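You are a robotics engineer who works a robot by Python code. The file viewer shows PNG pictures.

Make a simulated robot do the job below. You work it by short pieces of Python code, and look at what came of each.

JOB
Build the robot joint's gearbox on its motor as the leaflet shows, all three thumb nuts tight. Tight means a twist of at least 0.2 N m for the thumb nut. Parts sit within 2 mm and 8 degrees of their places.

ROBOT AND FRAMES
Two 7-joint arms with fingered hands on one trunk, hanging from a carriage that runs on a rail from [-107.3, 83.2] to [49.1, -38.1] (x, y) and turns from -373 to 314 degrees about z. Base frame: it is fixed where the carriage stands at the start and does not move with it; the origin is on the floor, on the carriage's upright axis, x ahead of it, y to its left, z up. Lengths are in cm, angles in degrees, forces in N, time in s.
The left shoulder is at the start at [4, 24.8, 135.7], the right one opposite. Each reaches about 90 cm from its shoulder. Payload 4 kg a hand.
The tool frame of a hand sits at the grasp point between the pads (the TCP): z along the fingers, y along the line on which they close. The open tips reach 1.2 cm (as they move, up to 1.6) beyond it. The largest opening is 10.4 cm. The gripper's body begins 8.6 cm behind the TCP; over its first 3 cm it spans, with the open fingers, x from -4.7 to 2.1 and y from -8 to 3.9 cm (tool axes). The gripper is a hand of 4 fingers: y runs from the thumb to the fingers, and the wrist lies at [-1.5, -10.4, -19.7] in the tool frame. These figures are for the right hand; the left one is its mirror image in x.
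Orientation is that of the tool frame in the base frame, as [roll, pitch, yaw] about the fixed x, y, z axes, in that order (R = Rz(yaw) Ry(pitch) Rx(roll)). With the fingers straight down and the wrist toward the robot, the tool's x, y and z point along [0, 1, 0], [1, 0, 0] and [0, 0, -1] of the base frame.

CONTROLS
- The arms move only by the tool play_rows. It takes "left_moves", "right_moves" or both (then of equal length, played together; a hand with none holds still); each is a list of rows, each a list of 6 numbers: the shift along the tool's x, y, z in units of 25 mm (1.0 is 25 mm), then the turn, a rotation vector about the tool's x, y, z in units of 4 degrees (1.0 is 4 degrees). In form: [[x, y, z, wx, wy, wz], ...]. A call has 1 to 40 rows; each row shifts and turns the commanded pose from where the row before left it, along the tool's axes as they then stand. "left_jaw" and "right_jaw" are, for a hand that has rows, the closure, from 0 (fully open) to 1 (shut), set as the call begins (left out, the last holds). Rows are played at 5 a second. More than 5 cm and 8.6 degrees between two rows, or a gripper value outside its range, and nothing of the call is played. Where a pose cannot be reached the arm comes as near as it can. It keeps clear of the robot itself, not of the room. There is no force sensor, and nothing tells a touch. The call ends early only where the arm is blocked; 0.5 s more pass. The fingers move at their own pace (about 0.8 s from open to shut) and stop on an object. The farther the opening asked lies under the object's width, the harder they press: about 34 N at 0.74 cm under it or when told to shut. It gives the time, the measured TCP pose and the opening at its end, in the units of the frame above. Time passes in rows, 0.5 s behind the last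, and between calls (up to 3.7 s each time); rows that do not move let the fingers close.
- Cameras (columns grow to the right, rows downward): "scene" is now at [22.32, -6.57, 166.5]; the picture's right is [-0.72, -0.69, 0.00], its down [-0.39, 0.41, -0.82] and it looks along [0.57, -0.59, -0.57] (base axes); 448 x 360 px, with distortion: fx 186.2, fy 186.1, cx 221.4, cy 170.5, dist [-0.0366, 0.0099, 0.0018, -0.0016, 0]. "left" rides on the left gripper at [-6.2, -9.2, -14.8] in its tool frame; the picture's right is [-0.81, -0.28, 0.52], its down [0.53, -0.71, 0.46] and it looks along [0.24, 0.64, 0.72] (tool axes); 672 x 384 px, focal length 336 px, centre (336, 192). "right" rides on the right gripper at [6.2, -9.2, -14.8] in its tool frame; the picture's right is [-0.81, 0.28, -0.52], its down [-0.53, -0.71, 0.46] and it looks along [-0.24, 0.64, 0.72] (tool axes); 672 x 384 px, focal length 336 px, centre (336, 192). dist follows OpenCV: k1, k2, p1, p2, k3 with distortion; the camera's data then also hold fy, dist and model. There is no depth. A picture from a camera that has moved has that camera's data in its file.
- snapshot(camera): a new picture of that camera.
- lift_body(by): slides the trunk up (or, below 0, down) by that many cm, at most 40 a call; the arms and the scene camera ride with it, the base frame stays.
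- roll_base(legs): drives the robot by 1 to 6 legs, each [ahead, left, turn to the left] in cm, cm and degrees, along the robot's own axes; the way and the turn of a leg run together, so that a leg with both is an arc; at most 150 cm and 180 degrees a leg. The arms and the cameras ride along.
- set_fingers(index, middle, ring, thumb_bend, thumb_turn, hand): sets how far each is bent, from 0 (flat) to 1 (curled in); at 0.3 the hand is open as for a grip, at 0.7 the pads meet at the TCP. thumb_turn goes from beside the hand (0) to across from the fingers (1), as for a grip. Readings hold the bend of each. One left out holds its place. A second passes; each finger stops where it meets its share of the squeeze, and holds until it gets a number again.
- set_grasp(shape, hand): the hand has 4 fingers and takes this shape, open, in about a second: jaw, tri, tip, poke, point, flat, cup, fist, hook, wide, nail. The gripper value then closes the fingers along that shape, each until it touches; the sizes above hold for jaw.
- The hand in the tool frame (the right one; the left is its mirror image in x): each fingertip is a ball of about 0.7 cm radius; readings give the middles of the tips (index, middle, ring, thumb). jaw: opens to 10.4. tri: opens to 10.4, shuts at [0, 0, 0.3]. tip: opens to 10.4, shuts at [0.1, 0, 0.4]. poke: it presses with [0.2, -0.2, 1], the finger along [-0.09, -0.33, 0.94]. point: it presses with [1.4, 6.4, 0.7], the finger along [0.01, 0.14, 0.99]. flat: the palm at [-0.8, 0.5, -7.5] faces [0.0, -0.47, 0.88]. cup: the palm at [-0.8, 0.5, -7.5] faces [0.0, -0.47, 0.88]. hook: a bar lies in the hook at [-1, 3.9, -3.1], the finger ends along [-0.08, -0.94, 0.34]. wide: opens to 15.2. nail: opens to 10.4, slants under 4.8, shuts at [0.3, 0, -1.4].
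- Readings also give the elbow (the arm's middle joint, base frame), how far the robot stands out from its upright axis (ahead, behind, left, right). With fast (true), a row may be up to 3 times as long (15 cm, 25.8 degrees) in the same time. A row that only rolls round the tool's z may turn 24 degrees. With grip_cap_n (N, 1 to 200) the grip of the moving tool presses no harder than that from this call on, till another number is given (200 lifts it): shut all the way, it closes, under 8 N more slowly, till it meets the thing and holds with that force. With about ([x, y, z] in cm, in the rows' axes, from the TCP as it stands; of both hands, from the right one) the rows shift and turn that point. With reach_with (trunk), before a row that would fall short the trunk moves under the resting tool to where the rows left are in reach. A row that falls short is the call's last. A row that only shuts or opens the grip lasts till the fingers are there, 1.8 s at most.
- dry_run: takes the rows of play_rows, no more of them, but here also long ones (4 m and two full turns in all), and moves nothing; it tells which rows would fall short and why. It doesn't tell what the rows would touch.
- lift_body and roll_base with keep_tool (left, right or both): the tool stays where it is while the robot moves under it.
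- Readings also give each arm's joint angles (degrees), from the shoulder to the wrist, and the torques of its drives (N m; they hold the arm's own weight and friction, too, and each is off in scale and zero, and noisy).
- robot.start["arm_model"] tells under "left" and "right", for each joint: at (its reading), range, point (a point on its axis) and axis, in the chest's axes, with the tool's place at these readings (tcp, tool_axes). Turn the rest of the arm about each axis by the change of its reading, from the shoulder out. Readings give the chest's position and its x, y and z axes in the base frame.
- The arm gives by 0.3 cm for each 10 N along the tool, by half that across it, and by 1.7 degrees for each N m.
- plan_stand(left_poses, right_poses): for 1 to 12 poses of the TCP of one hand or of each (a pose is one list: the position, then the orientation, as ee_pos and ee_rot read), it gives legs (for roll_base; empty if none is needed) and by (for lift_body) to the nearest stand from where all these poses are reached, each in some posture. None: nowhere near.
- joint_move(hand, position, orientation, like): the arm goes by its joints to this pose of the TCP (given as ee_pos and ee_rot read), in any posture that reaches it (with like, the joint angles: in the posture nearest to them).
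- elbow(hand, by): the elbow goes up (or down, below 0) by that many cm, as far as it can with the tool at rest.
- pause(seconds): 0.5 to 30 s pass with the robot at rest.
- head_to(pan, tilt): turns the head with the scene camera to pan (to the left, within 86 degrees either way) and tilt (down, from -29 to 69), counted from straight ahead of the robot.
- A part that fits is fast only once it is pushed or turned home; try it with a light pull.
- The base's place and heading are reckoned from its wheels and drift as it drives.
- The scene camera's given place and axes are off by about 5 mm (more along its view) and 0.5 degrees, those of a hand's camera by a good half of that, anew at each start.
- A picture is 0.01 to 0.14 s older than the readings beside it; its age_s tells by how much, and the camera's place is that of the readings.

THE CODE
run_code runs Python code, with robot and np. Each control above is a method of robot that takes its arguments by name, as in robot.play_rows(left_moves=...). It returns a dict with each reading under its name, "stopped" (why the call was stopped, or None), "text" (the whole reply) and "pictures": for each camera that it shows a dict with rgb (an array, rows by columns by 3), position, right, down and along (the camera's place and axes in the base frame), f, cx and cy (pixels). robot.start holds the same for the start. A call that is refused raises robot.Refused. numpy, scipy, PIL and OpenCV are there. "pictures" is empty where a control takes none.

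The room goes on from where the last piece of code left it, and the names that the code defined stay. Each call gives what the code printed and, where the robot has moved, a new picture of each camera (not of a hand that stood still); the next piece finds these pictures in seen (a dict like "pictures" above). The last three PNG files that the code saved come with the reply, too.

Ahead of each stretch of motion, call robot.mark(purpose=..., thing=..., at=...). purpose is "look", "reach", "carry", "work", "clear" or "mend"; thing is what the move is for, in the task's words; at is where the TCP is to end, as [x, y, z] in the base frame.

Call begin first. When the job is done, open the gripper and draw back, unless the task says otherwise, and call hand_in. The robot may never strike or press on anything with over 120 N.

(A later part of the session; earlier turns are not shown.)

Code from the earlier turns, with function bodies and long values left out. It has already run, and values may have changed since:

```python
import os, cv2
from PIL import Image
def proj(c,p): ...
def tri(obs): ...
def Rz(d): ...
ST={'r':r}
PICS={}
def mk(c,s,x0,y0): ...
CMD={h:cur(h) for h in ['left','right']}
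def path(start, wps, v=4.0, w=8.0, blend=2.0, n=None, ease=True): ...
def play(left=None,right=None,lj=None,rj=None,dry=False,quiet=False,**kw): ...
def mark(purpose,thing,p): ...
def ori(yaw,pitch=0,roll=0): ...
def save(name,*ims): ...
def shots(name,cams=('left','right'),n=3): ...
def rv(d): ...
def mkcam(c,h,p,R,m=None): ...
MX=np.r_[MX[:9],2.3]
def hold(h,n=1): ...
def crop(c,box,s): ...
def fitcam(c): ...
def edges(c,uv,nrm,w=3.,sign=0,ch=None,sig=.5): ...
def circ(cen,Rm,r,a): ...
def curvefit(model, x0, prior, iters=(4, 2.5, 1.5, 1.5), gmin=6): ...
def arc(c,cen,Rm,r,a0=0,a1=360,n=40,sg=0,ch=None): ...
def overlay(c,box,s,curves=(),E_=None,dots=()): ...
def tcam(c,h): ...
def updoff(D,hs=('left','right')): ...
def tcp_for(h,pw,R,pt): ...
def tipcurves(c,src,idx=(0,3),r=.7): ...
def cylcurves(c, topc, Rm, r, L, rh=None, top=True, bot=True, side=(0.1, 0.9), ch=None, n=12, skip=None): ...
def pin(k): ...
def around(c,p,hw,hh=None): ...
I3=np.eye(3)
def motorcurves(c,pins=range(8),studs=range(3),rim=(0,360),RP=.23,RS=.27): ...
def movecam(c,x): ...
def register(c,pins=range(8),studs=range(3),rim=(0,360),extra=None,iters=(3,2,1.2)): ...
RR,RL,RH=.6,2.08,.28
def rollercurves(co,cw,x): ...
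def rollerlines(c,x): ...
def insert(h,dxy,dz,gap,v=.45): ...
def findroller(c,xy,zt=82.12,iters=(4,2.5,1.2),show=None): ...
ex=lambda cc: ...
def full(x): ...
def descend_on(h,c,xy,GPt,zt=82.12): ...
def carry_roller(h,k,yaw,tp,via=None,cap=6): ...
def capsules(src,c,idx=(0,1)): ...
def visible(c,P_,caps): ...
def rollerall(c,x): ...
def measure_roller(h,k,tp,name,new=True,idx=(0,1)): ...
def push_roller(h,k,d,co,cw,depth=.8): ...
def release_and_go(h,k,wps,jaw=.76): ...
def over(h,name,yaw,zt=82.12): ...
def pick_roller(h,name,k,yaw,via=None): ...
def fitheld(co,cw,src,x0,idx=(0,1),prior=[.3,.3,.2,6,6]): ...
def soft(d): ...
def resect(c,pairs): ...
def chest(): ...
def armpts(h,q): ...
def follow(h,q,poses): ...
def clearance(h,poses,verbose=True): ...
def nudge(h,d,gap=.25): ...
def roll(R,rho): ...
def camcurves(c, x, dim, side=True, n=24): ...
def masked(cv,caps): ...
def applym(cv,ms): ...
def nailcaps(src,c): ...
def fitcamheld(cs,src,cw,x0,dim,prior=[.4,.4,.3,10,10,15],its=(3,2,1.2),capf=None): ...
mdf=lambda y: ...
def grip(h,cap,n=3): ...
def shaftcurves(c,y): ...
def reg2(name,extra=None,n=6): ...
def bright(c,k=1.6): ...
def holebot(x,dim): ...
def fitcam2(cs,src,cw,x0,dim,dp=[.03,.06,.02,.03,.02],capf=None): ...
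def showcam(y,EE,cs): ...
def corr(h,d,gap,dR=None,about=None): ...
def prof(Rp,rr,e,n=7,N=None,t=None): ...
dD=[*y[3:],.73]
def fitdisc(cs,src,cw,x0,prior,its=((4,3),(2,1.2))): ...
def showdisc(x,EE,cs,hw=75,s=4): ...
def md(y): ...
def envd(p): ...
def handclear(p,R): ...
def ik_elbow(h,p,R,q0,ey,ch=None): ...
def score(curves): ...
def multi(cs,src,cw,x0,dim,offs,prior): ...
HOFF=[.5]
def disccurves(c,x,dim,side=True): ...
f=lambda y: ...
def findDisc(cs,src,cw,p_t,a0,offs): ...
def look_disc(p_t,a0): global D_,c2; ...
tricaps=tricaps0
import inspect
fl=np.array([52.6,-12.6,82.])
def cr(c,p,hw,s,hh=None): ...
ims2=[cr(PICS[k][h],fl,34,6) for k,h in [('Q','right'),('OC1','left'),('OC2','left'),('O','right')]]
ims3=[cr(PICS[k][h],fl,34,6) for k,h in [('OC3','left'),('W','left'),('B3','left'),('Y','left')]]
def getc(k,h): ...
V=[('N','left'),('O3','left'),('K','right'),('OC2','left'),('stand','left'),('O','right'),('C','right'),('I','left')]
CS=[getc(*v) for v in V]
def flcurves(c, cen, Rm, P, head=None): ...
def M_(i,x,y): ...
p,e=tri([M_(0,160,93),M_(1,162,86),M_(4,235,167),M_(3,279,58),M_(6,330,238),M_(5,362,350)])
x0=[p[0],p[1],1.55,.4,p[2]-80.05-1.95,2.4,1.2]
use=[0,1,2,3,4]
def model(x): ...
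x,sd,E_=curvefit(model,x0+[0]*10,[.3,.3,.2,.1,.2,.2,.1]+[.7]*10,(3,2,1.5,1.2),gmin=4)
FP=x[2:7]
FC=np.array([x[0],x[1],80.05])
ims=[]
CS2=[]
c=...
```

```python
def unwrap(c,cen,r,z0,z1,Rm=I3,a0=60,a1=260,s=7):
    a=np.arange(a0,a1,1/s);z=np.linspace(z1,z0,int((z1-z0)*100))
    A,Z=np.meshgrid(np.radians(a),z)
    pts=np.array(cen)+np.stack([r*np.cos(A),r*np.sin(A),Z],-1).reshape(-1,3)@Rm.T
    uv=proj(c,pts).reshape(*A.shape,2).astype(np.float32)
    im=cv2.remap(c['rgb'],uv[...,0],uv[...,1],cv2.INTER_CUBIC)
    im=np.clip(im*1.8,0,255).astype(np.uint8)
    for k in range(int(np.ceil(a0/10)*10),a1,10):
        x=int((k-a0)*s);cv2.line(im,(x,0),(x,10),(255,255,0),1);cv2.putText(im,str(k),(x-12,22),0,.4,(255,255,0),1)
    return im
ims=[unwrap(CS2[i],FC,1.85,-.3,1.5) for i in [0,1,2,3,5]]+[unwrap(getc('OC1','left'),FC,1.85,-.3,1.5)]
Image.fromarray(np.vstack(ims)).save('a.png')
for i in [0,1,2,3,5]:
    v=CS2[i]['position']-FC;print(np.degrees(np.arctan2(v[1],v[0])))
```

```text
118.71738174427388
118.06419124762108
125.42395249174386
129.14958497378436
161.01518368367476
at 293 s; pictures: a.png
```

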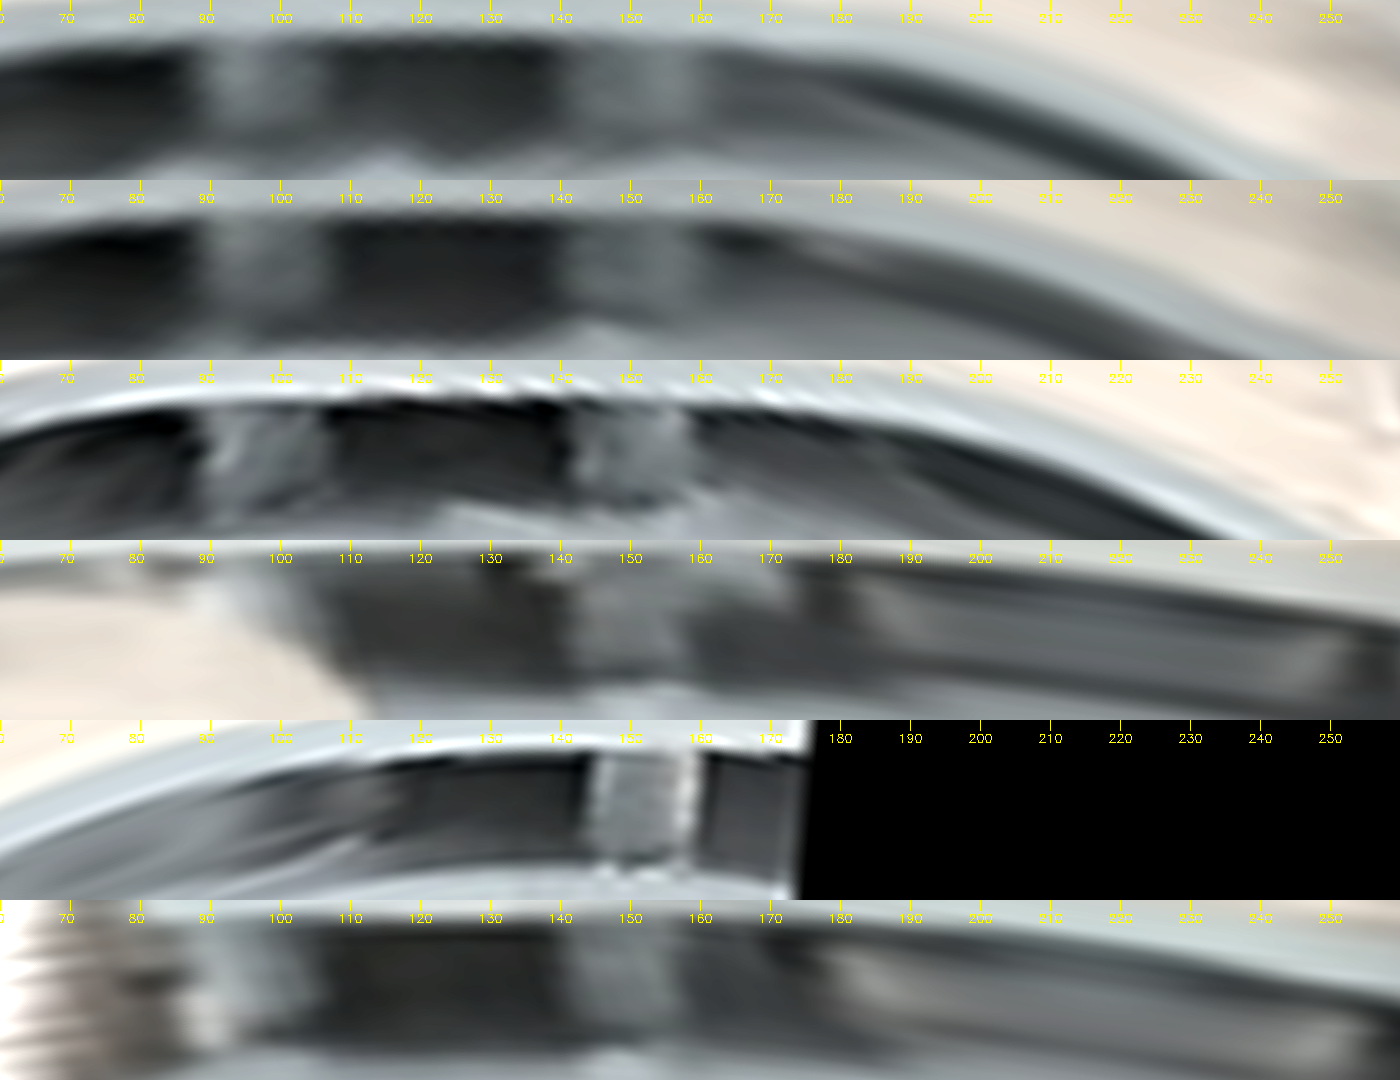

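```python
G=np.array([40.0,11.06,90.0])
for p,yaw in [((39.5,21.3,90.5),-38),((42,21,87),-45),((45.27,21.46,86.5),-38),((45.27,21.46,86.5),-55),((44,22,86),-60),((41,22,86),-40),((43,22,86),-50)]:
    c=mkcam(PICS['F0']['left'],'left',np.array(p,float),ori(yaw))
    v=c['position']-G
    print(p,yaw,proj(c,G).round(),'elev',np.degrees(np.arctan2(v[2],np.hypot(*v[:2]))).round(),'az',np.degrees(np.arctan2(v[1],v[0])).round(),'d',np.linalg.norm(v).round(1))
    clearance('left',path(CMD['left'],[(p,ori(yaw))]))
print(CMD['left'],CMD['right'],ST['r']['left_elbow'] if 'left_elbow' in ST['r'] else ST['r'].keys())
```

```text
(39.5, 21.3, 90.5) -38 [[409. 108.]] elev 43.0 az 137.0 d 22.0
ik err 0.02 max elbow y 48.6 max wrist y 28.9 end q [-10.  49. -22. 122.  40. -52.  -1.]
(42, 21, 87) -45 [[405.  69.]] elev 38.0 az 127.0 d 19.0
ik err 0.02 max elbow y 47.5 max wrist y 29.5 end q [ -2.  47. -28. 111.  48. -48. -14.]
(45.27, 21.46, 86.5) -38 [[494.  53.]] elev 41.0 az 118.0 d 16.8
ik err 0.02 max elbow y 45.6 max wrist y 29.1 end q [  1.  42. -27. 107.  43. -50.  -9.]
(45.27, 21.46, 86.5) -55 [[434.  39.]] elev 36.0 az 110.0 d 18.9
ik err 0.0 max elbow y 46.8 max wrist y 30.9 end q [  7.  45. -32. 102.  61. -51. -32.]
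(44, 22, 86) -60 [[392.  33.]] elev 32.0 az 111.0 d 20.0
ik err 0.01 max elbow y 47.6 max wrist y 31.8 end q [  7.  47. -33. 102.  66. -50. -39.]
(41, 22, 86) -40 [[402.  41.]] elev 34.0 az 130.0 d 19.0
ik err 0.02 max elbow y 47.7 max wrist y 29.9 end q [ -6.  47. -26. 112.  43. -46.  -8.]
(43, 22, 86) -50 [[406.  36.]] elev 33.0 az 119.0 d 19.2
ik err 0.0 max elbow y 47.8 max wrist y 31.0 end q [  2.  48. -30. 107.  56. -47. -24.]
(array([40.24, 11.19, 93.94]), array([[ 0.61,  0.79, -0.01],
       [ 0.79, -0.61, -0.02],
       [-0.02,  0.01, -1.  ]])) (array([43.3,  0.4, 90. ]), array([[-0.87,  0.5 ,  0.  ],
       [ 0.5 ,  0.87,  0.  ],
       [ 0.  ,  0.  , -1.  ]])) [73.25, -3.79, 108.5]
at 293 s; pictures: none, as the robot has not moved
```

```python
Rf=ori(45)
pf=tcp_for('right',FC+[0,0,3.35],Rf,[0,.1,.35])
print(pf)
Lp=path(CMD['left'],[((40.8,17,94.6),ori(-39)),((42,22.5,93.5),ori(-40)),((42,22.7,90.5),ori(-40))],v=3)
Rp=path(CMD['right'],[(pf+[-1,1.5,5],ori(47)),(pf+[0,0,2.2],Rf,2)],v=3.5)
clearance('left',Lp);clearance('right',Rp)
mark('reach','output flange',pf)
play(left=Lp,right=Rp,lj=.75,rj=.55)
D=shots('F1',n=5)
cr_=fitcam(D['right'])
save('a.png',D['left']['rgb'],D['right']['rgb'])
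b=around(cr_,FC+[0,0,2],80)
save('b.png',overlay(cr_,b,5,[k[1] for k in flcurves(cr_,FC,I3,FP)]))
```

```text
[ 52.04 -13.53  83.71]
ik err 0.01 max elbow y 48.6 max wrist y 30.6 end q [ -5.  49. -22. 117.  46. -52.  -8.]
ik err 0.01 max elbow y -37.2 max wrist y -10.1 end q [ 22.  34. -44.  92.  46. -49. -11.]
left at [41.92 22.98 90.63] err [-0.08  0.28  0.13] rot err [-0.06 -0.08 -0.  ] w 2.49 q [-5.8, 49.4, -21.3, 117.5, 46.4, -51.6, -7.6]
right at [ 52.11 -13.67  86.05] err [ 0.07 -0.14  0.14] rot err [0.14 0.14 0.2 ] w 4.57 q [22.3, 34.2, -44.2, 91.6, 46.9, -49.6, -11.6]
at 295 s; pictures: scene, right, left, a.png, b.png
```

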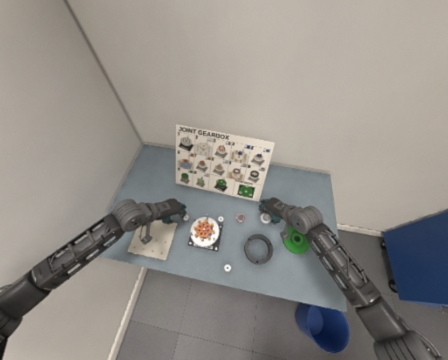

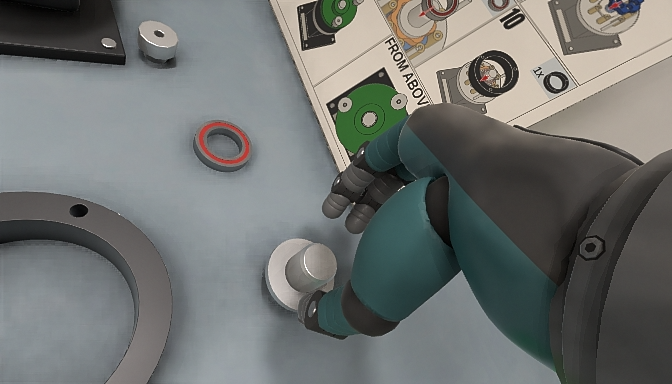

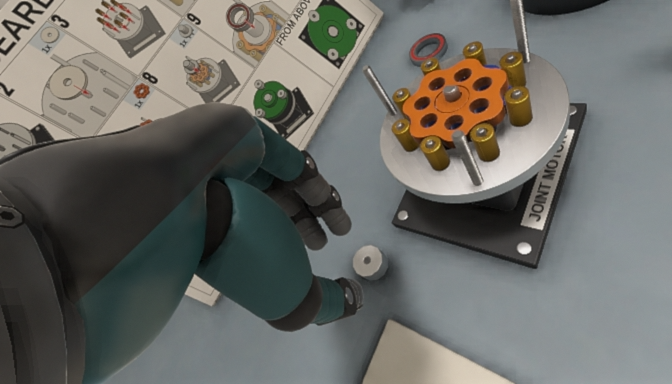

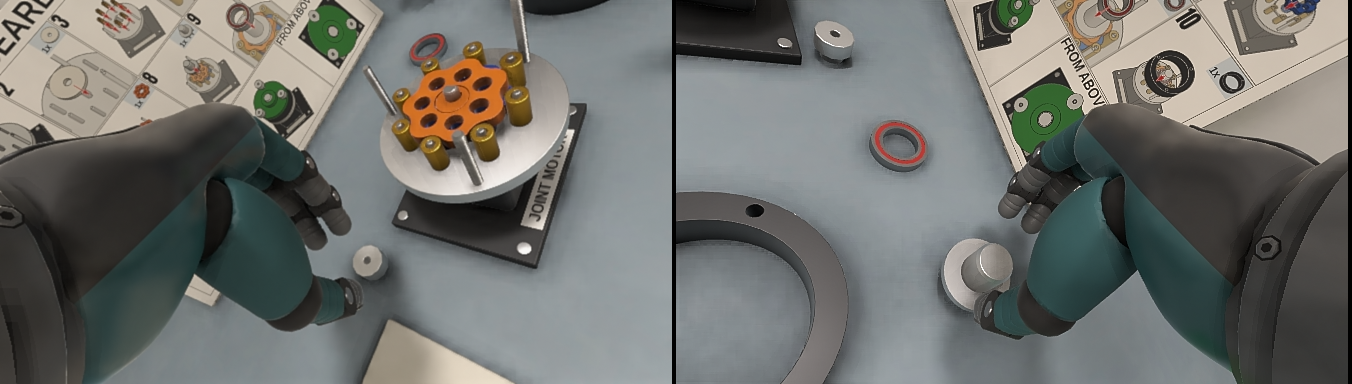

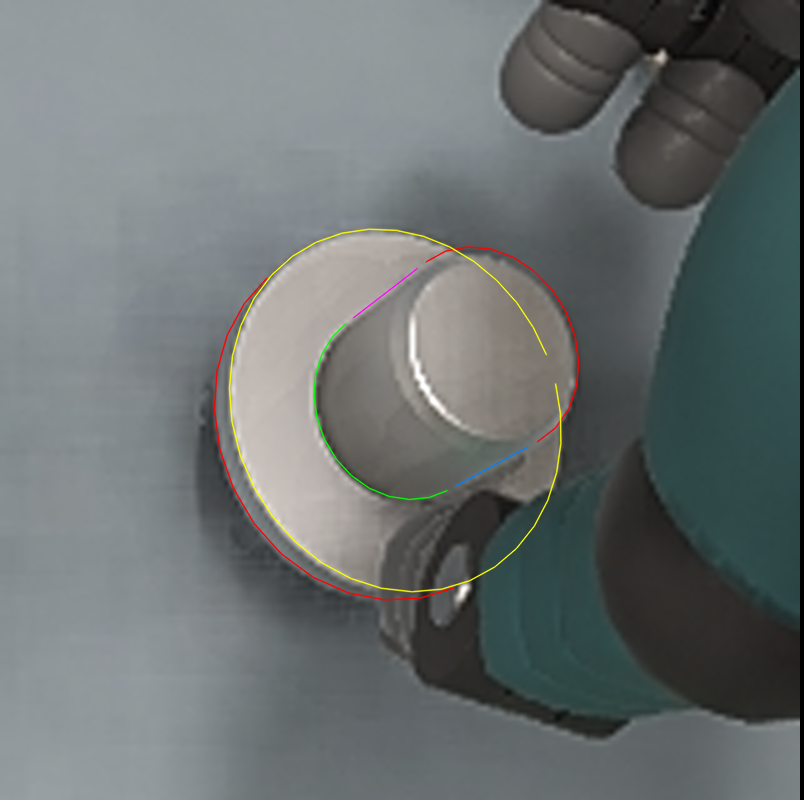

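```python
print(cr_['p']-CMD['right'][0], cr_['R'].T@(FC+[0,0,3.35]-cr_['p']))
d=cr_['p']+Rf@[0,.1,.35]-(FC+[0,0,3.35]);print(d)
tgt=CMD['right'][0]-np.r_[soft(d)[:2],d[2]]
play(right=path(CMD['right'],[(tgt,Rf)],v=1.2))
grip('right',9,3)
D=shots('F2',('right',),n=5);c=fitcam(D['right'])
b=around(c,FC+[0,0,2],80)
save('b.png',overlay(c,b,5,[k[1] for k in flcurves(c,FC,I3,FP)]))
```

```text
[ 0.06 -0.06  0.13] [0.01 0.11 2.64]
[ 0.   -0.02  2.29]
right at [ 52.18 -13.5   83.74] err [0.14 0.02 0.12] rot err [0.14 0.14 0.2 ] w 4.57 q [21.9, 32.7, -45.1, 87.8, 46.8, -46.8, -13.5]
w 1.51 [[0.73, 1.1, 0.42], [-0.86, 1.26, 0.42], [-2.52, -0.43, -6.49], [0.0, -1.89, 0.27]]
at 300 s; pictures: scene, right, b.png
```

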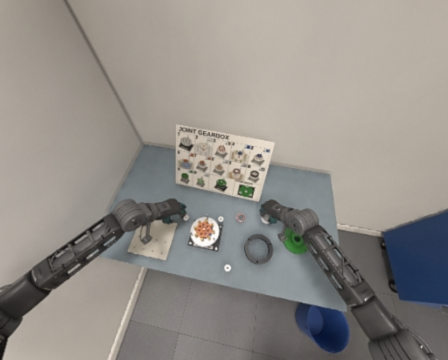

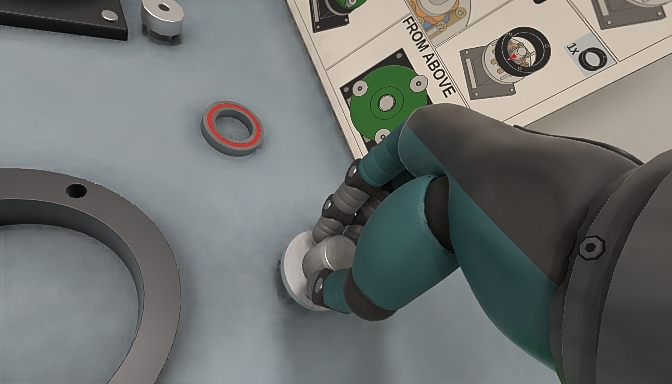

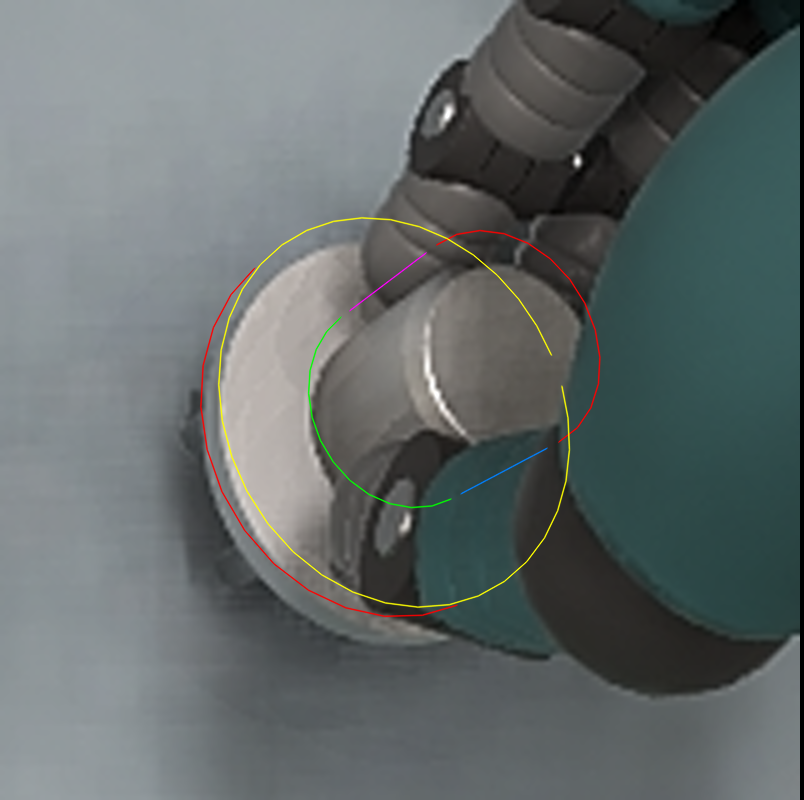

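```python
print(ST['r']['text'])
save('a.png',crop(c,around(c,FC+[0,0,2],60),8))
```

```text
clock: 299.5
left_ee_pos: [89.41, -40.93, 90.64]
left_ee_rot: [179.8, 0.0, 11.6]
left_gripper_width: 2.49
left_shape: tri
left_bend: [0.6, 0.6, 0.95, 0.61, 1.0]
left_fingertips: [[-0.94, 2.02, 0.36], [0.91, 1.97, 0.4], [2.52, -0.8, -5.55], [0.01, -2.07, 0.33]]
left_joint angles: [-5.8, 49.4, -21.3, 117.5, 46.4, -51.6, -7.5]
left_joint torques: [8.1, 7.47, 6.44, 6.65, 0.11, 0.63, 0.01]
left_elbow: [76.07, 2.42, 113.71]
right_ee_pos: [74.81, -75.88, 83.74]
right_ee_rot: [180.0, -0.2, 96.8]
right_gripper_width: 1.51
right_shape: tri
right_bend: [0.67, 0.65, 1.0, 0.62, 1.0]
right_fingertips: [[0.73, 1.1, 0.42], [-0.86, 1.26, 0.42], [-2.52, -0.43, -6.49], [0.0, -1.89, 0.27]]
right_joint angles: [21.9, 32.7, -45.1, 87.8, 46.8, -46.8, -13.5]
right_joint torques: [12.39, 2.37, 5.78, 6.61, 0.12, 0.73, -0.03]
right_elbow: [29.91, -75.08, 110.03]
right joints allow a turn about the tool's z of: [120.0, -120.0]
trunk travel left (down, up): [-47.9, 28.4]
robot x, y, heading: [42.41, -32.93, -38.5]
stands out: [57.8, 9.4, 57.1, 48.8]
chest position: [42.29, -32.82, 135.79]
chest axes: [[0.7837, -0.6212, 0.0], [0.6212, 0.7837, 0.0], [0.0, 0.0, 1.0]]
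head pan, tilt: [12.0, 58.1]
at 300 s; pictures: a.png
```

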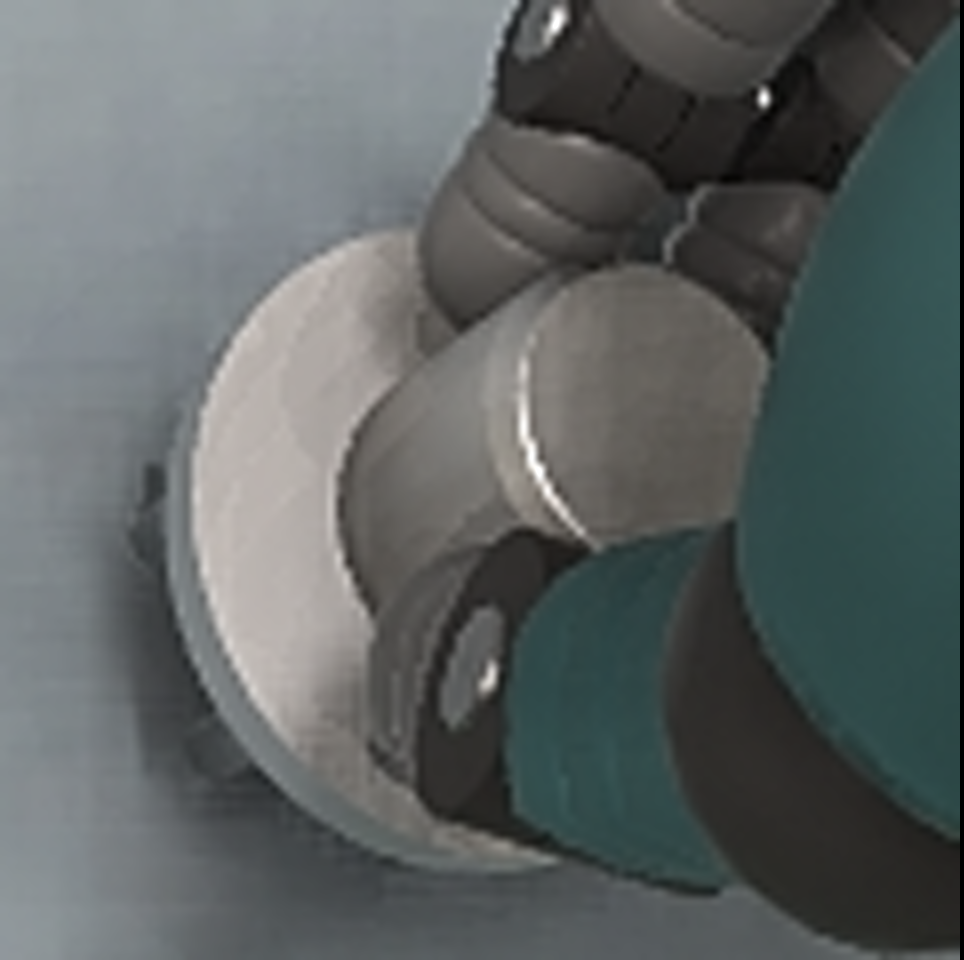

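```python
def flcurves2(c,cen,Rm,P=None,pins=False):
    hp,tp_,hh,rp,rh=FP
    out=flcurves(c,cen,Rm,FP)
    if pins:
        v=Rm.T@(c['position']-cen);a0=np.degrees(np.arctan2(v[1],v[0]));el=v[2]/np.hypot(*v[:2])
        for k in range(7):
            a=k*360/7
            if abs((a-a0+180)%360-180)<62:
                pc=circ(cen,Rm,1.85,np.array([a]))[0]
                cv=cylcurves(c,pc+Rm[:,2]*hp,Rm,.26,hp,top=False,bot=True,side=(.1,.9),n=8)
                for q in cv:
                    # hidden by plate?
                    P_=(q[1]-cen)@Rm;o=Rm.T@(c['position']-cen);t=(hp-P_[:,2])/(o[2]-P_[:,2]);X=P_+t[:,None]*(o-P_)
                    m=np.hypot(X[:,0],X[:,1])>rp+.08
                    if m.any(): out.append((c,q[1][m],q[2][m],0,None))
    return out
def fitfl(cams,caps,cen0,R0_,prior,pins=False,iters=(5,3,2,1.5,1.2),piv=2.3):
    def pose(x):
        Rm=rv(x[3:])@R0_;return cen0+R0_[:,2]*piv+x[:3]-Rm[:,2]*piv,Rm
    tm=[flcurves2(c,cen0,R0_,pins=pins) for c in cams]
    loc=[]
    for c,cv in zip(cams,tm):
        hub=[(cen0+R0_[:,2]*2.3,cen0+R0_[:,2]*3.6,1.15)]
        ms=masked(cv,caps)
        ms[4]=None if ms[4] is None else ms[4]&visible(c,cv[4][1],hub)
        for k in applym(cv,ms):
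            if len(k[1]): loc.append((c,(k[1]-cen0)@R0_,(k[2]-cen0)@R0_))
    def model(x):
        cen,Rm=pose(x);return [(c,cen+p@Rm.T,cen+q@Rm.T,0,None) for c,p,q in loc]
    x,sd,E_=curvefit(model,np.zeros(6),prior,iters,gmin=4)
    print('x',x.round(2),'sd',sd.round(2));return pose(x)+([(m,e) for m,e in zip(model(x),E_)],)
caps=tricaps(D['right'],c)
cen,Rm=FC+Rf@[0,-.35,0],Rz(-4.5)
for it in range(2): cen,Rm,ME=fitfl([c],caps,cen,Rm,[.3,.3,.1,4,4,1],pins=False)
print(cen,Rm[:,2],c['R'].T@(cen+Rm[:,2]*3.35-c['p']),c['R'].T@Rm[:,2])
b=around(c,FC+[0,0,2],60)
save('a.png',overlay(c,b,8,[k[1] for k in flcurves2(c,cen,Rm,pins=True)],[e for m,e in ME]))
```

```text
x [ 0.21 -0.04 -0.1   0.34 -1.22 -0.02] sd [0.03 0.01 0.05 0.39 0.92 1.  ]
x [-0.   -0.    0.01 -0.15  0.09  0.  ] sd [0.03 0.01 0.06 0.38 0.92 1.  ]
[ 52.18 -13.78  79.95] [-0.02 -0.    1.  ] [-0.21 -0.21  0.4 ] [ 0.01 -0.02 -1.  ]
at 300 s; pictures: a.png
```

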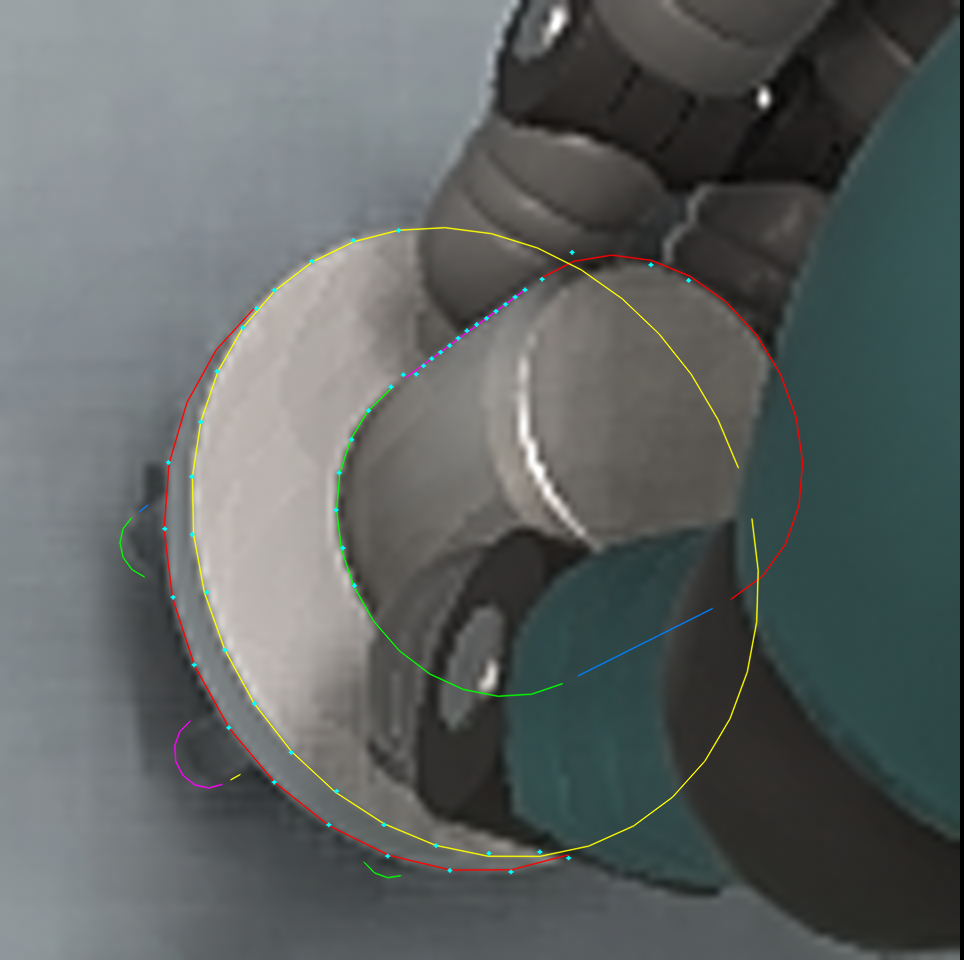

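```python
ft=c['R'].T@(cen-c['p']);print(ft)
Rg=ori(61.5)
off=c['p']-CMD['right'][0];print(off)
pg=np.array([40.0,11.06,90.25])-Rg@ft-[.05,0,.1]
p0=CMD['right'][0]
Rp=path(CMD['right'],[(p0+[0,0,2.5],Rf,1.5),(p0+[-2,4,9],ori(48)),((43,4,96),ori(58)),(pg+[0,0,1.3],Rg,2),(pg,Rg,1)],v=3.2)
clearance('right',Rp)
mark('carry','output flange',pg)
play(right=Rp)
def ex0(cc): return sum([cylcurves(cc,pin(j)-[0,0,MX[4]-RL],I3,RR,RL,n=8) for j in range(8)],[])
D,cl,cr_=reg2('F3')
cen=cr_['p']+cr_['R']@ft;Rm=Rz(12)
print(cen,ST['r']['right_fingertips'])
save('a.png',*[overlay(k,around(k,cen+[0,0,1],85),5,[q[1] for q in flcurves2(k,cen,Rm,pins=True)]) for k in (cl,cr_)])
```

```text
[-0.26 -0.15  3.75]
[0.07 0.02 0.09]
ik err 0.02 max elbow y -29.3 max wrist y 1.4 end q [ 27.  13. -60. 103.  28. -67.   3.]
right at [39.63 11.21 94.06] err [-0.17 -0.11  0.16] rot err [-0.05 -0.09  0.1 ] w 1.52 q [26.6, 12.6, -60.3, 103.1, 28.1, -67.4, 3.1]
reg left [-0.02 -0.01  0.06 -0.06  0.15 -0.03] inl 210 / 403 off [-0.15  0.23  0.22]
reg right [ 0.07  0.14  0.01  0.02 -0.1  -0.01] inl 225 / 409 off [-0.07  0.05  0.13]
[39.89 11.11 90.28] [[0.73, 1.1, 0.42], [-0.96, 1.4, 0.5], [-2.42, -0.38, -6.5], [0.0, -1.89, 0.27]]
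at 303 s; pictures: scene, right, a.png
```

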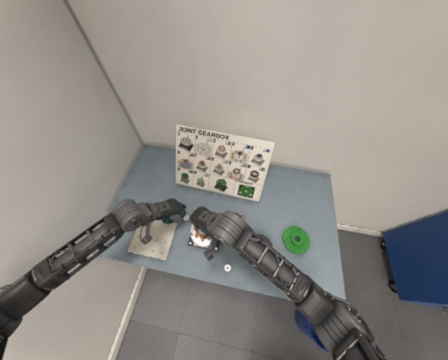

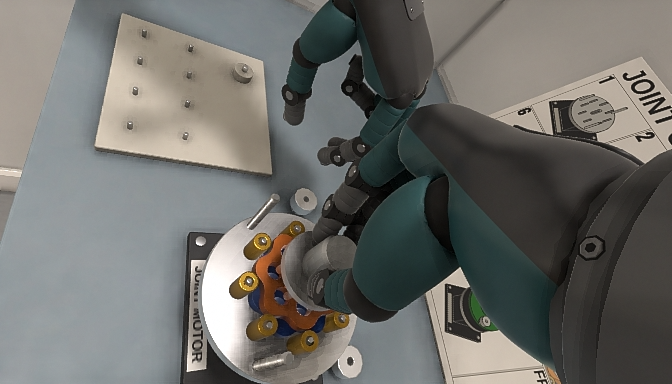

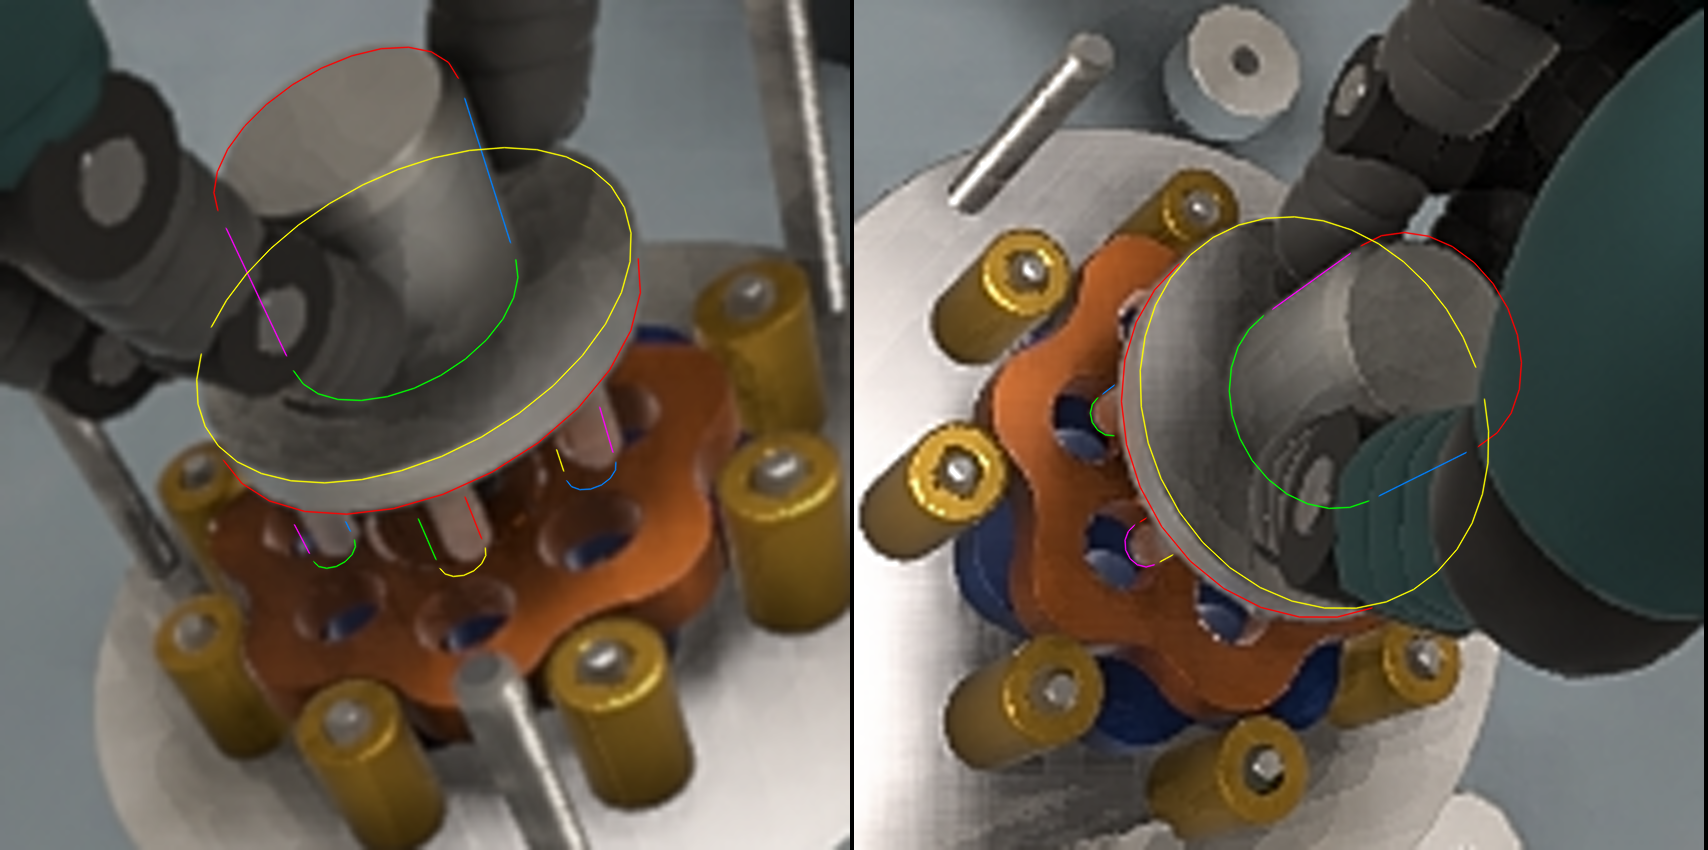

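```python
def flcurves2(c,cen,Rm,P=None,pins=False):
    hp,tp_,hh,rp,rh=FP
    out=flcurves(c,cen,Rm,FP)
    out[0]=arc(c,cen+Rm[:,2]*(hp+tp_+hh),Rm,rh-.13,0,340,18)
    if pins:
        v=Rm.T@(c['position']-cen);a0=np.degrees(np.arctan2(v[1],v[0]))
        for k in range(7):
            a=k*360/7
            if abs((a-a0+180)%360-180)<70:
                pc=circ(cen,Rm,1.85,np.array([a]))[0]
                cv=cylcurves(c,pc+Rm[:,2]*hp,Rm,RFP,hp,top=False,bot=False,side=(.1,.85),n=14)
                for q in cv:
                    P_=(q[1]-cen)@Rm;o=Rm.T@(c['position']-cen);t=(hp-P_[:,2])/(o[2]-P_[:,2]);X=P_+t[:,None]*(o-P_)
                    m=(np.hypot(X[:,0],X[:,1])>rp+.08)&(q[1][:,2]>89.62)
                    if m.any(): out.append((c,q[1][m],q[2][m],0,None))
    return out
RFP=.26
caps=tricaps(D['right'],cr_)
for it in range(2): cen,Rm,ME=fitfl([cl,cr_],caps,cen,Rm,[.3,.3,.3,4,4,4],pins=True,iters=(3,2,1.5,1.2))
hd=lambda Rm:np.degrees(np.arctan2(Rm[1,0],Rm[0,0]))
print(cen,Rm[:,2],hd(Rm))
save('a.png',*[overlay(k,around(k,cen+[0,0,1.3],70),6,[q[1] for q in flcurves2(k,cen,Rm,pins=True)],[e for m,e in ME if m[0] is k]) for k in (cl,cr_)])
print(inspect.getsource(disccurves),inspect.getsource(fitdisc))
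```

```text
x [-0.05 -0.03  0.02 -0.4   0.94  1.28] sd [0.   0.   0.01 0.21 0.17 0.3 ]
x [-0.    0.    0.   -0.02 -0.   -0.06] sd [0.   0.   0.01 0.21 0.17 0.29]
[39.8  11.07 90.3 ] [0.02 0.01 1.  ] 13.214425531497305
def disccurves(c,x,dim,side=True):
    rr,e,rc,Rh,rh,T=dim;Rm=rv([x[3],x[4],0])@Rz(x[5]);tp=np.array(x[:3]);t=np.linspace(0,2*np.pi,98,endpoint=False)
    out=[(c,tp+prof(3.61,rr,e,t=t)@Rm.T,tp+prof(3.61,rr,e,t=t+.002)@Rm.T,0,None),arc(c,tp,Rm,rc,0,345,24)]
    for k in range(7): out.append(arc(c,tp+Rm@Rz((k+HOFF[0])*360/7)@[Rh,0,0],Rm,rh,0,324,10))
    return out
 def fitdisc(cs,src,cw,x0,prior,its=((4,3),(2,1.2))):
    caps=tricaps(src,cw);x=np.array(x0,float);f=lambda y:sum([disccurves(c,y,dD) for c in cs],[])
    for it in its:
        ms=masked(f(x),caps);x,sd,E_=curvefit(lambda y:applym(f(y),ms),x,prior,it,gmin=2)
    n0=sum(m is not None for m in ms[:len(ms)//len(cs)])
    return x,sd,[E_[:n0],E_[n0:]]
at 303 s; pictures: a.png
```

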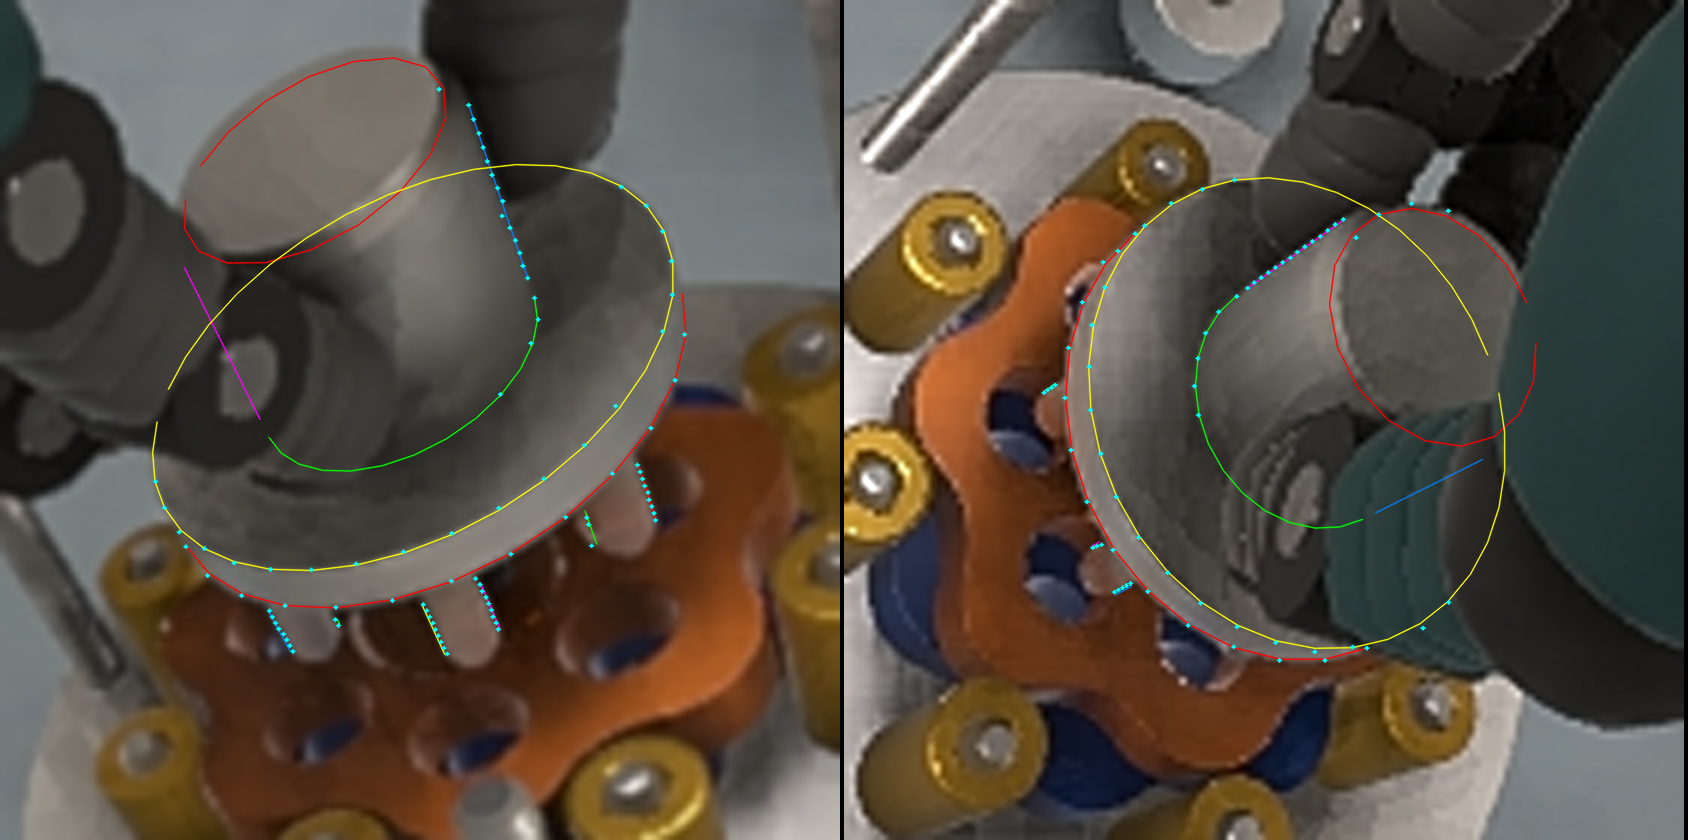

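```python
print(dD,HOFF)
def holes(c,x,r=.52): return [arc(c,np.array(x[:3])+Rz(x[3]+k*360/7)@[1.85,0,0],I3,r,0,340,18) for k in range(7)]
fcaps=[(cen+Rm@Rz(a)@[1.9,0,1.8],cen+Rm@Rz(a+30)@[1.9,0,1.8],.6) for a in range(0,360,30)]+[(cen+Rm@[0,0,1.8],cen+Rm@[0,0,3],1.7)]+[(cen+Rm@Rz(k*360/7)@[1.85,0,.2],cen+Rm@Rz(k*360/7)@[1.85,0,1.5],.33) for k in range(7)]
xo=np.array([40.01,11.29,89.5,0,0,-90.8])
f=lambda y:sum([disccurves(c,y,dD) for c in (cl,cr_)],[])
ms=masked(f(xo),caps+fcaps);xo2,sd,E_=curvefit(lambda y:applym(f(y),ms),xo,[.05,.05,.03,.3,.3,2],(2,1.5,1.2),gmin=2)
print(xo2,sd,(xo2[5]+360)%(360/7))
n0=sum(m is not None for m in ms[:len(ms)//2])
save('a.png',*[overlay(k,around(k,[40,11,89.5],70),6,[q[1] for q in disccurves(k,xo2,dD)],E) for k,E in ((cl,E_[:n0]),(cr_,E_[n0:]))])
```

```text
[np.float64(0.6813999775170609), np.float64(0.24143134117276613), np.float64(1.0326029933519927), np.float64(1.8549309391763742), np.float64(0.5233936427734901), 0.73] [0]
[ 40.01  11.29  89.49  -0.14  -0.01 -90.81] [0.01 0.   0.01 0.18 0.18 0.15] 12.04562674625943
at 303 s; pictures: a.png
```

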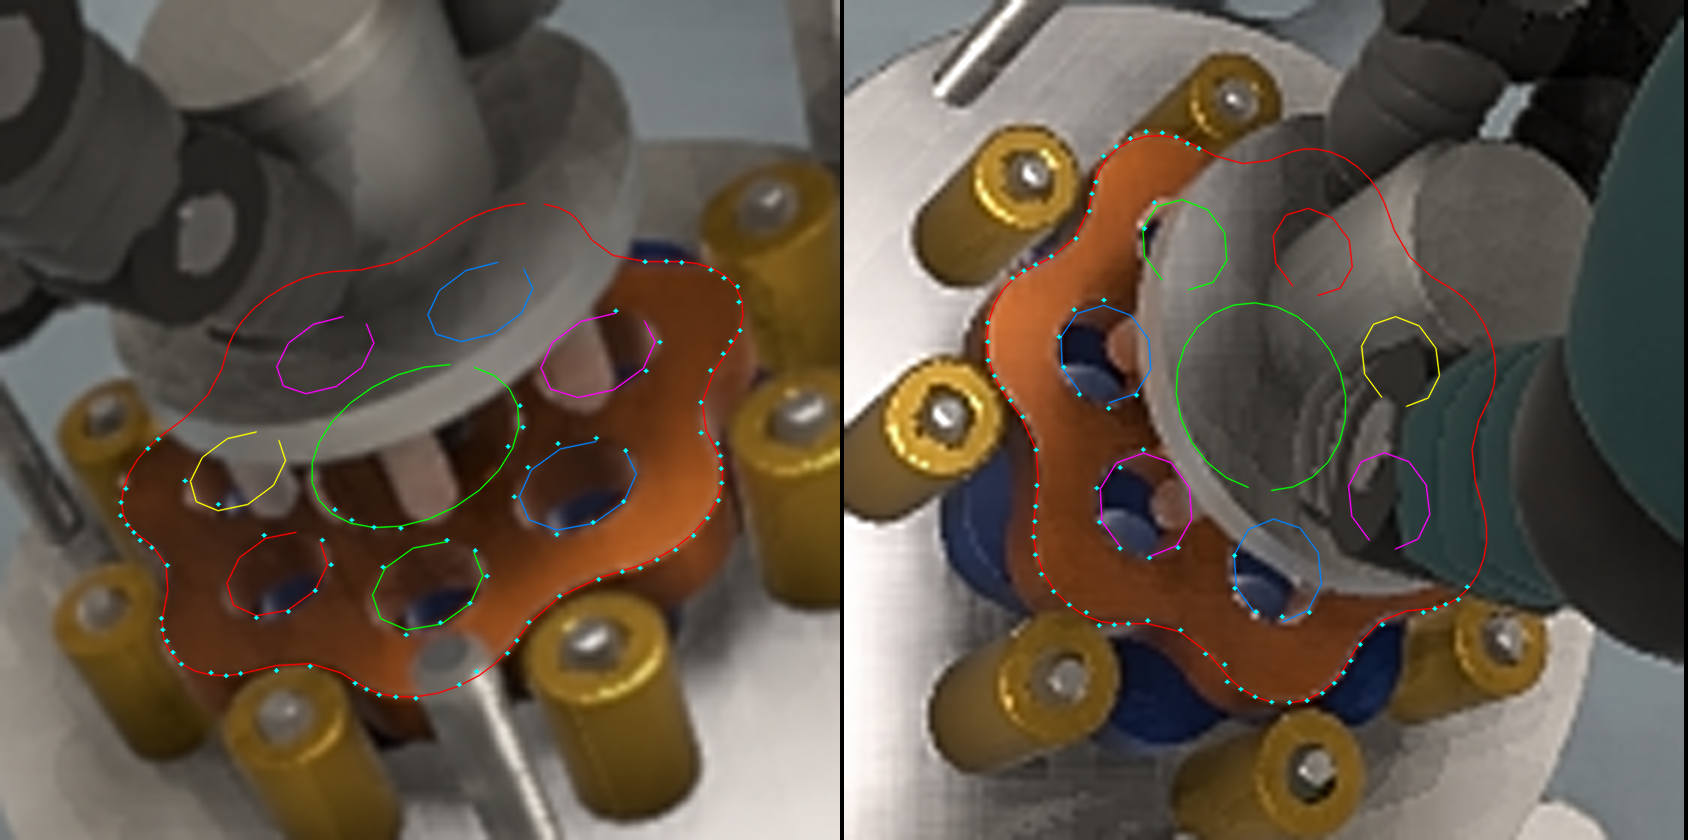

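```python
dR=Rz(12.05)@Rm.T
d=cen-np.array([40.0,11.09,89.5])
a=corr('right',d,.3,dR,cen);b=corr('right',d,-.4,dR,cen)
play(right=path(CMD['right'],[a,b],v=.35,w=1))
cen0,Rm0=cen,Rm;ft=cr_['R'].T@(cen-cr_['p']);fR=cr_['R'].T@Rm
D,cl,cr_=reg2('F4')
cen=cr_['p']+cr_['R']@ft;Rm=cr_['R']@fR
caps=tricaps(D['right'],cr_)
for it in range(2): cen,Rm,ME=fitfl([cl,cr_],caps,cen,Rm,[.3,.3,.3,4,4,4],pins=True,iters=(3,2,1.5,1.2))
print(cen,Rm[:,2],hd(Rm))
save('a.png',*[overlay(k,around(k,cen+[0,0,1.3],70),6,[q[1] for q in flcurves2(k,cen,Rm,pins=True)],[e for m,e in ME if m[0] is k]) for k in (cl,cr_)])
```

```text
right at [39.93 11.44 92.76] err [0.07 0.13 0.06] rot err [-0.28 -0.05  0.27] w 1.53 q [25.5, 12.7, -60.8, 102.0, 25.8, -65.2, 3.7]
reg left [-0.05 -0.02  0.07 -0.05  0.06  0.03] inl 209 / 403 off [-0.2   0.23  0.22]
reg right [ 0.01 -0.05  0.   -0.04 -0.02 -0.15] inl 220 / 406 off [0.03 0.08 0.07]
x [-0.   -0.    0.01  0.12 -0.21  0.31] sd [0.   0.   0.01 0.26 0.25 0.4 ]
x [-0.    0.    0.    0.06  0.08 -0.07] sd [0.01 0.   0.01 0.27 0.29 0.44]
[40.03 11.1  89.05] [-0.  0.  1.] 12.364090066092997
at 305 s; pictures: scene, right, a.png
```

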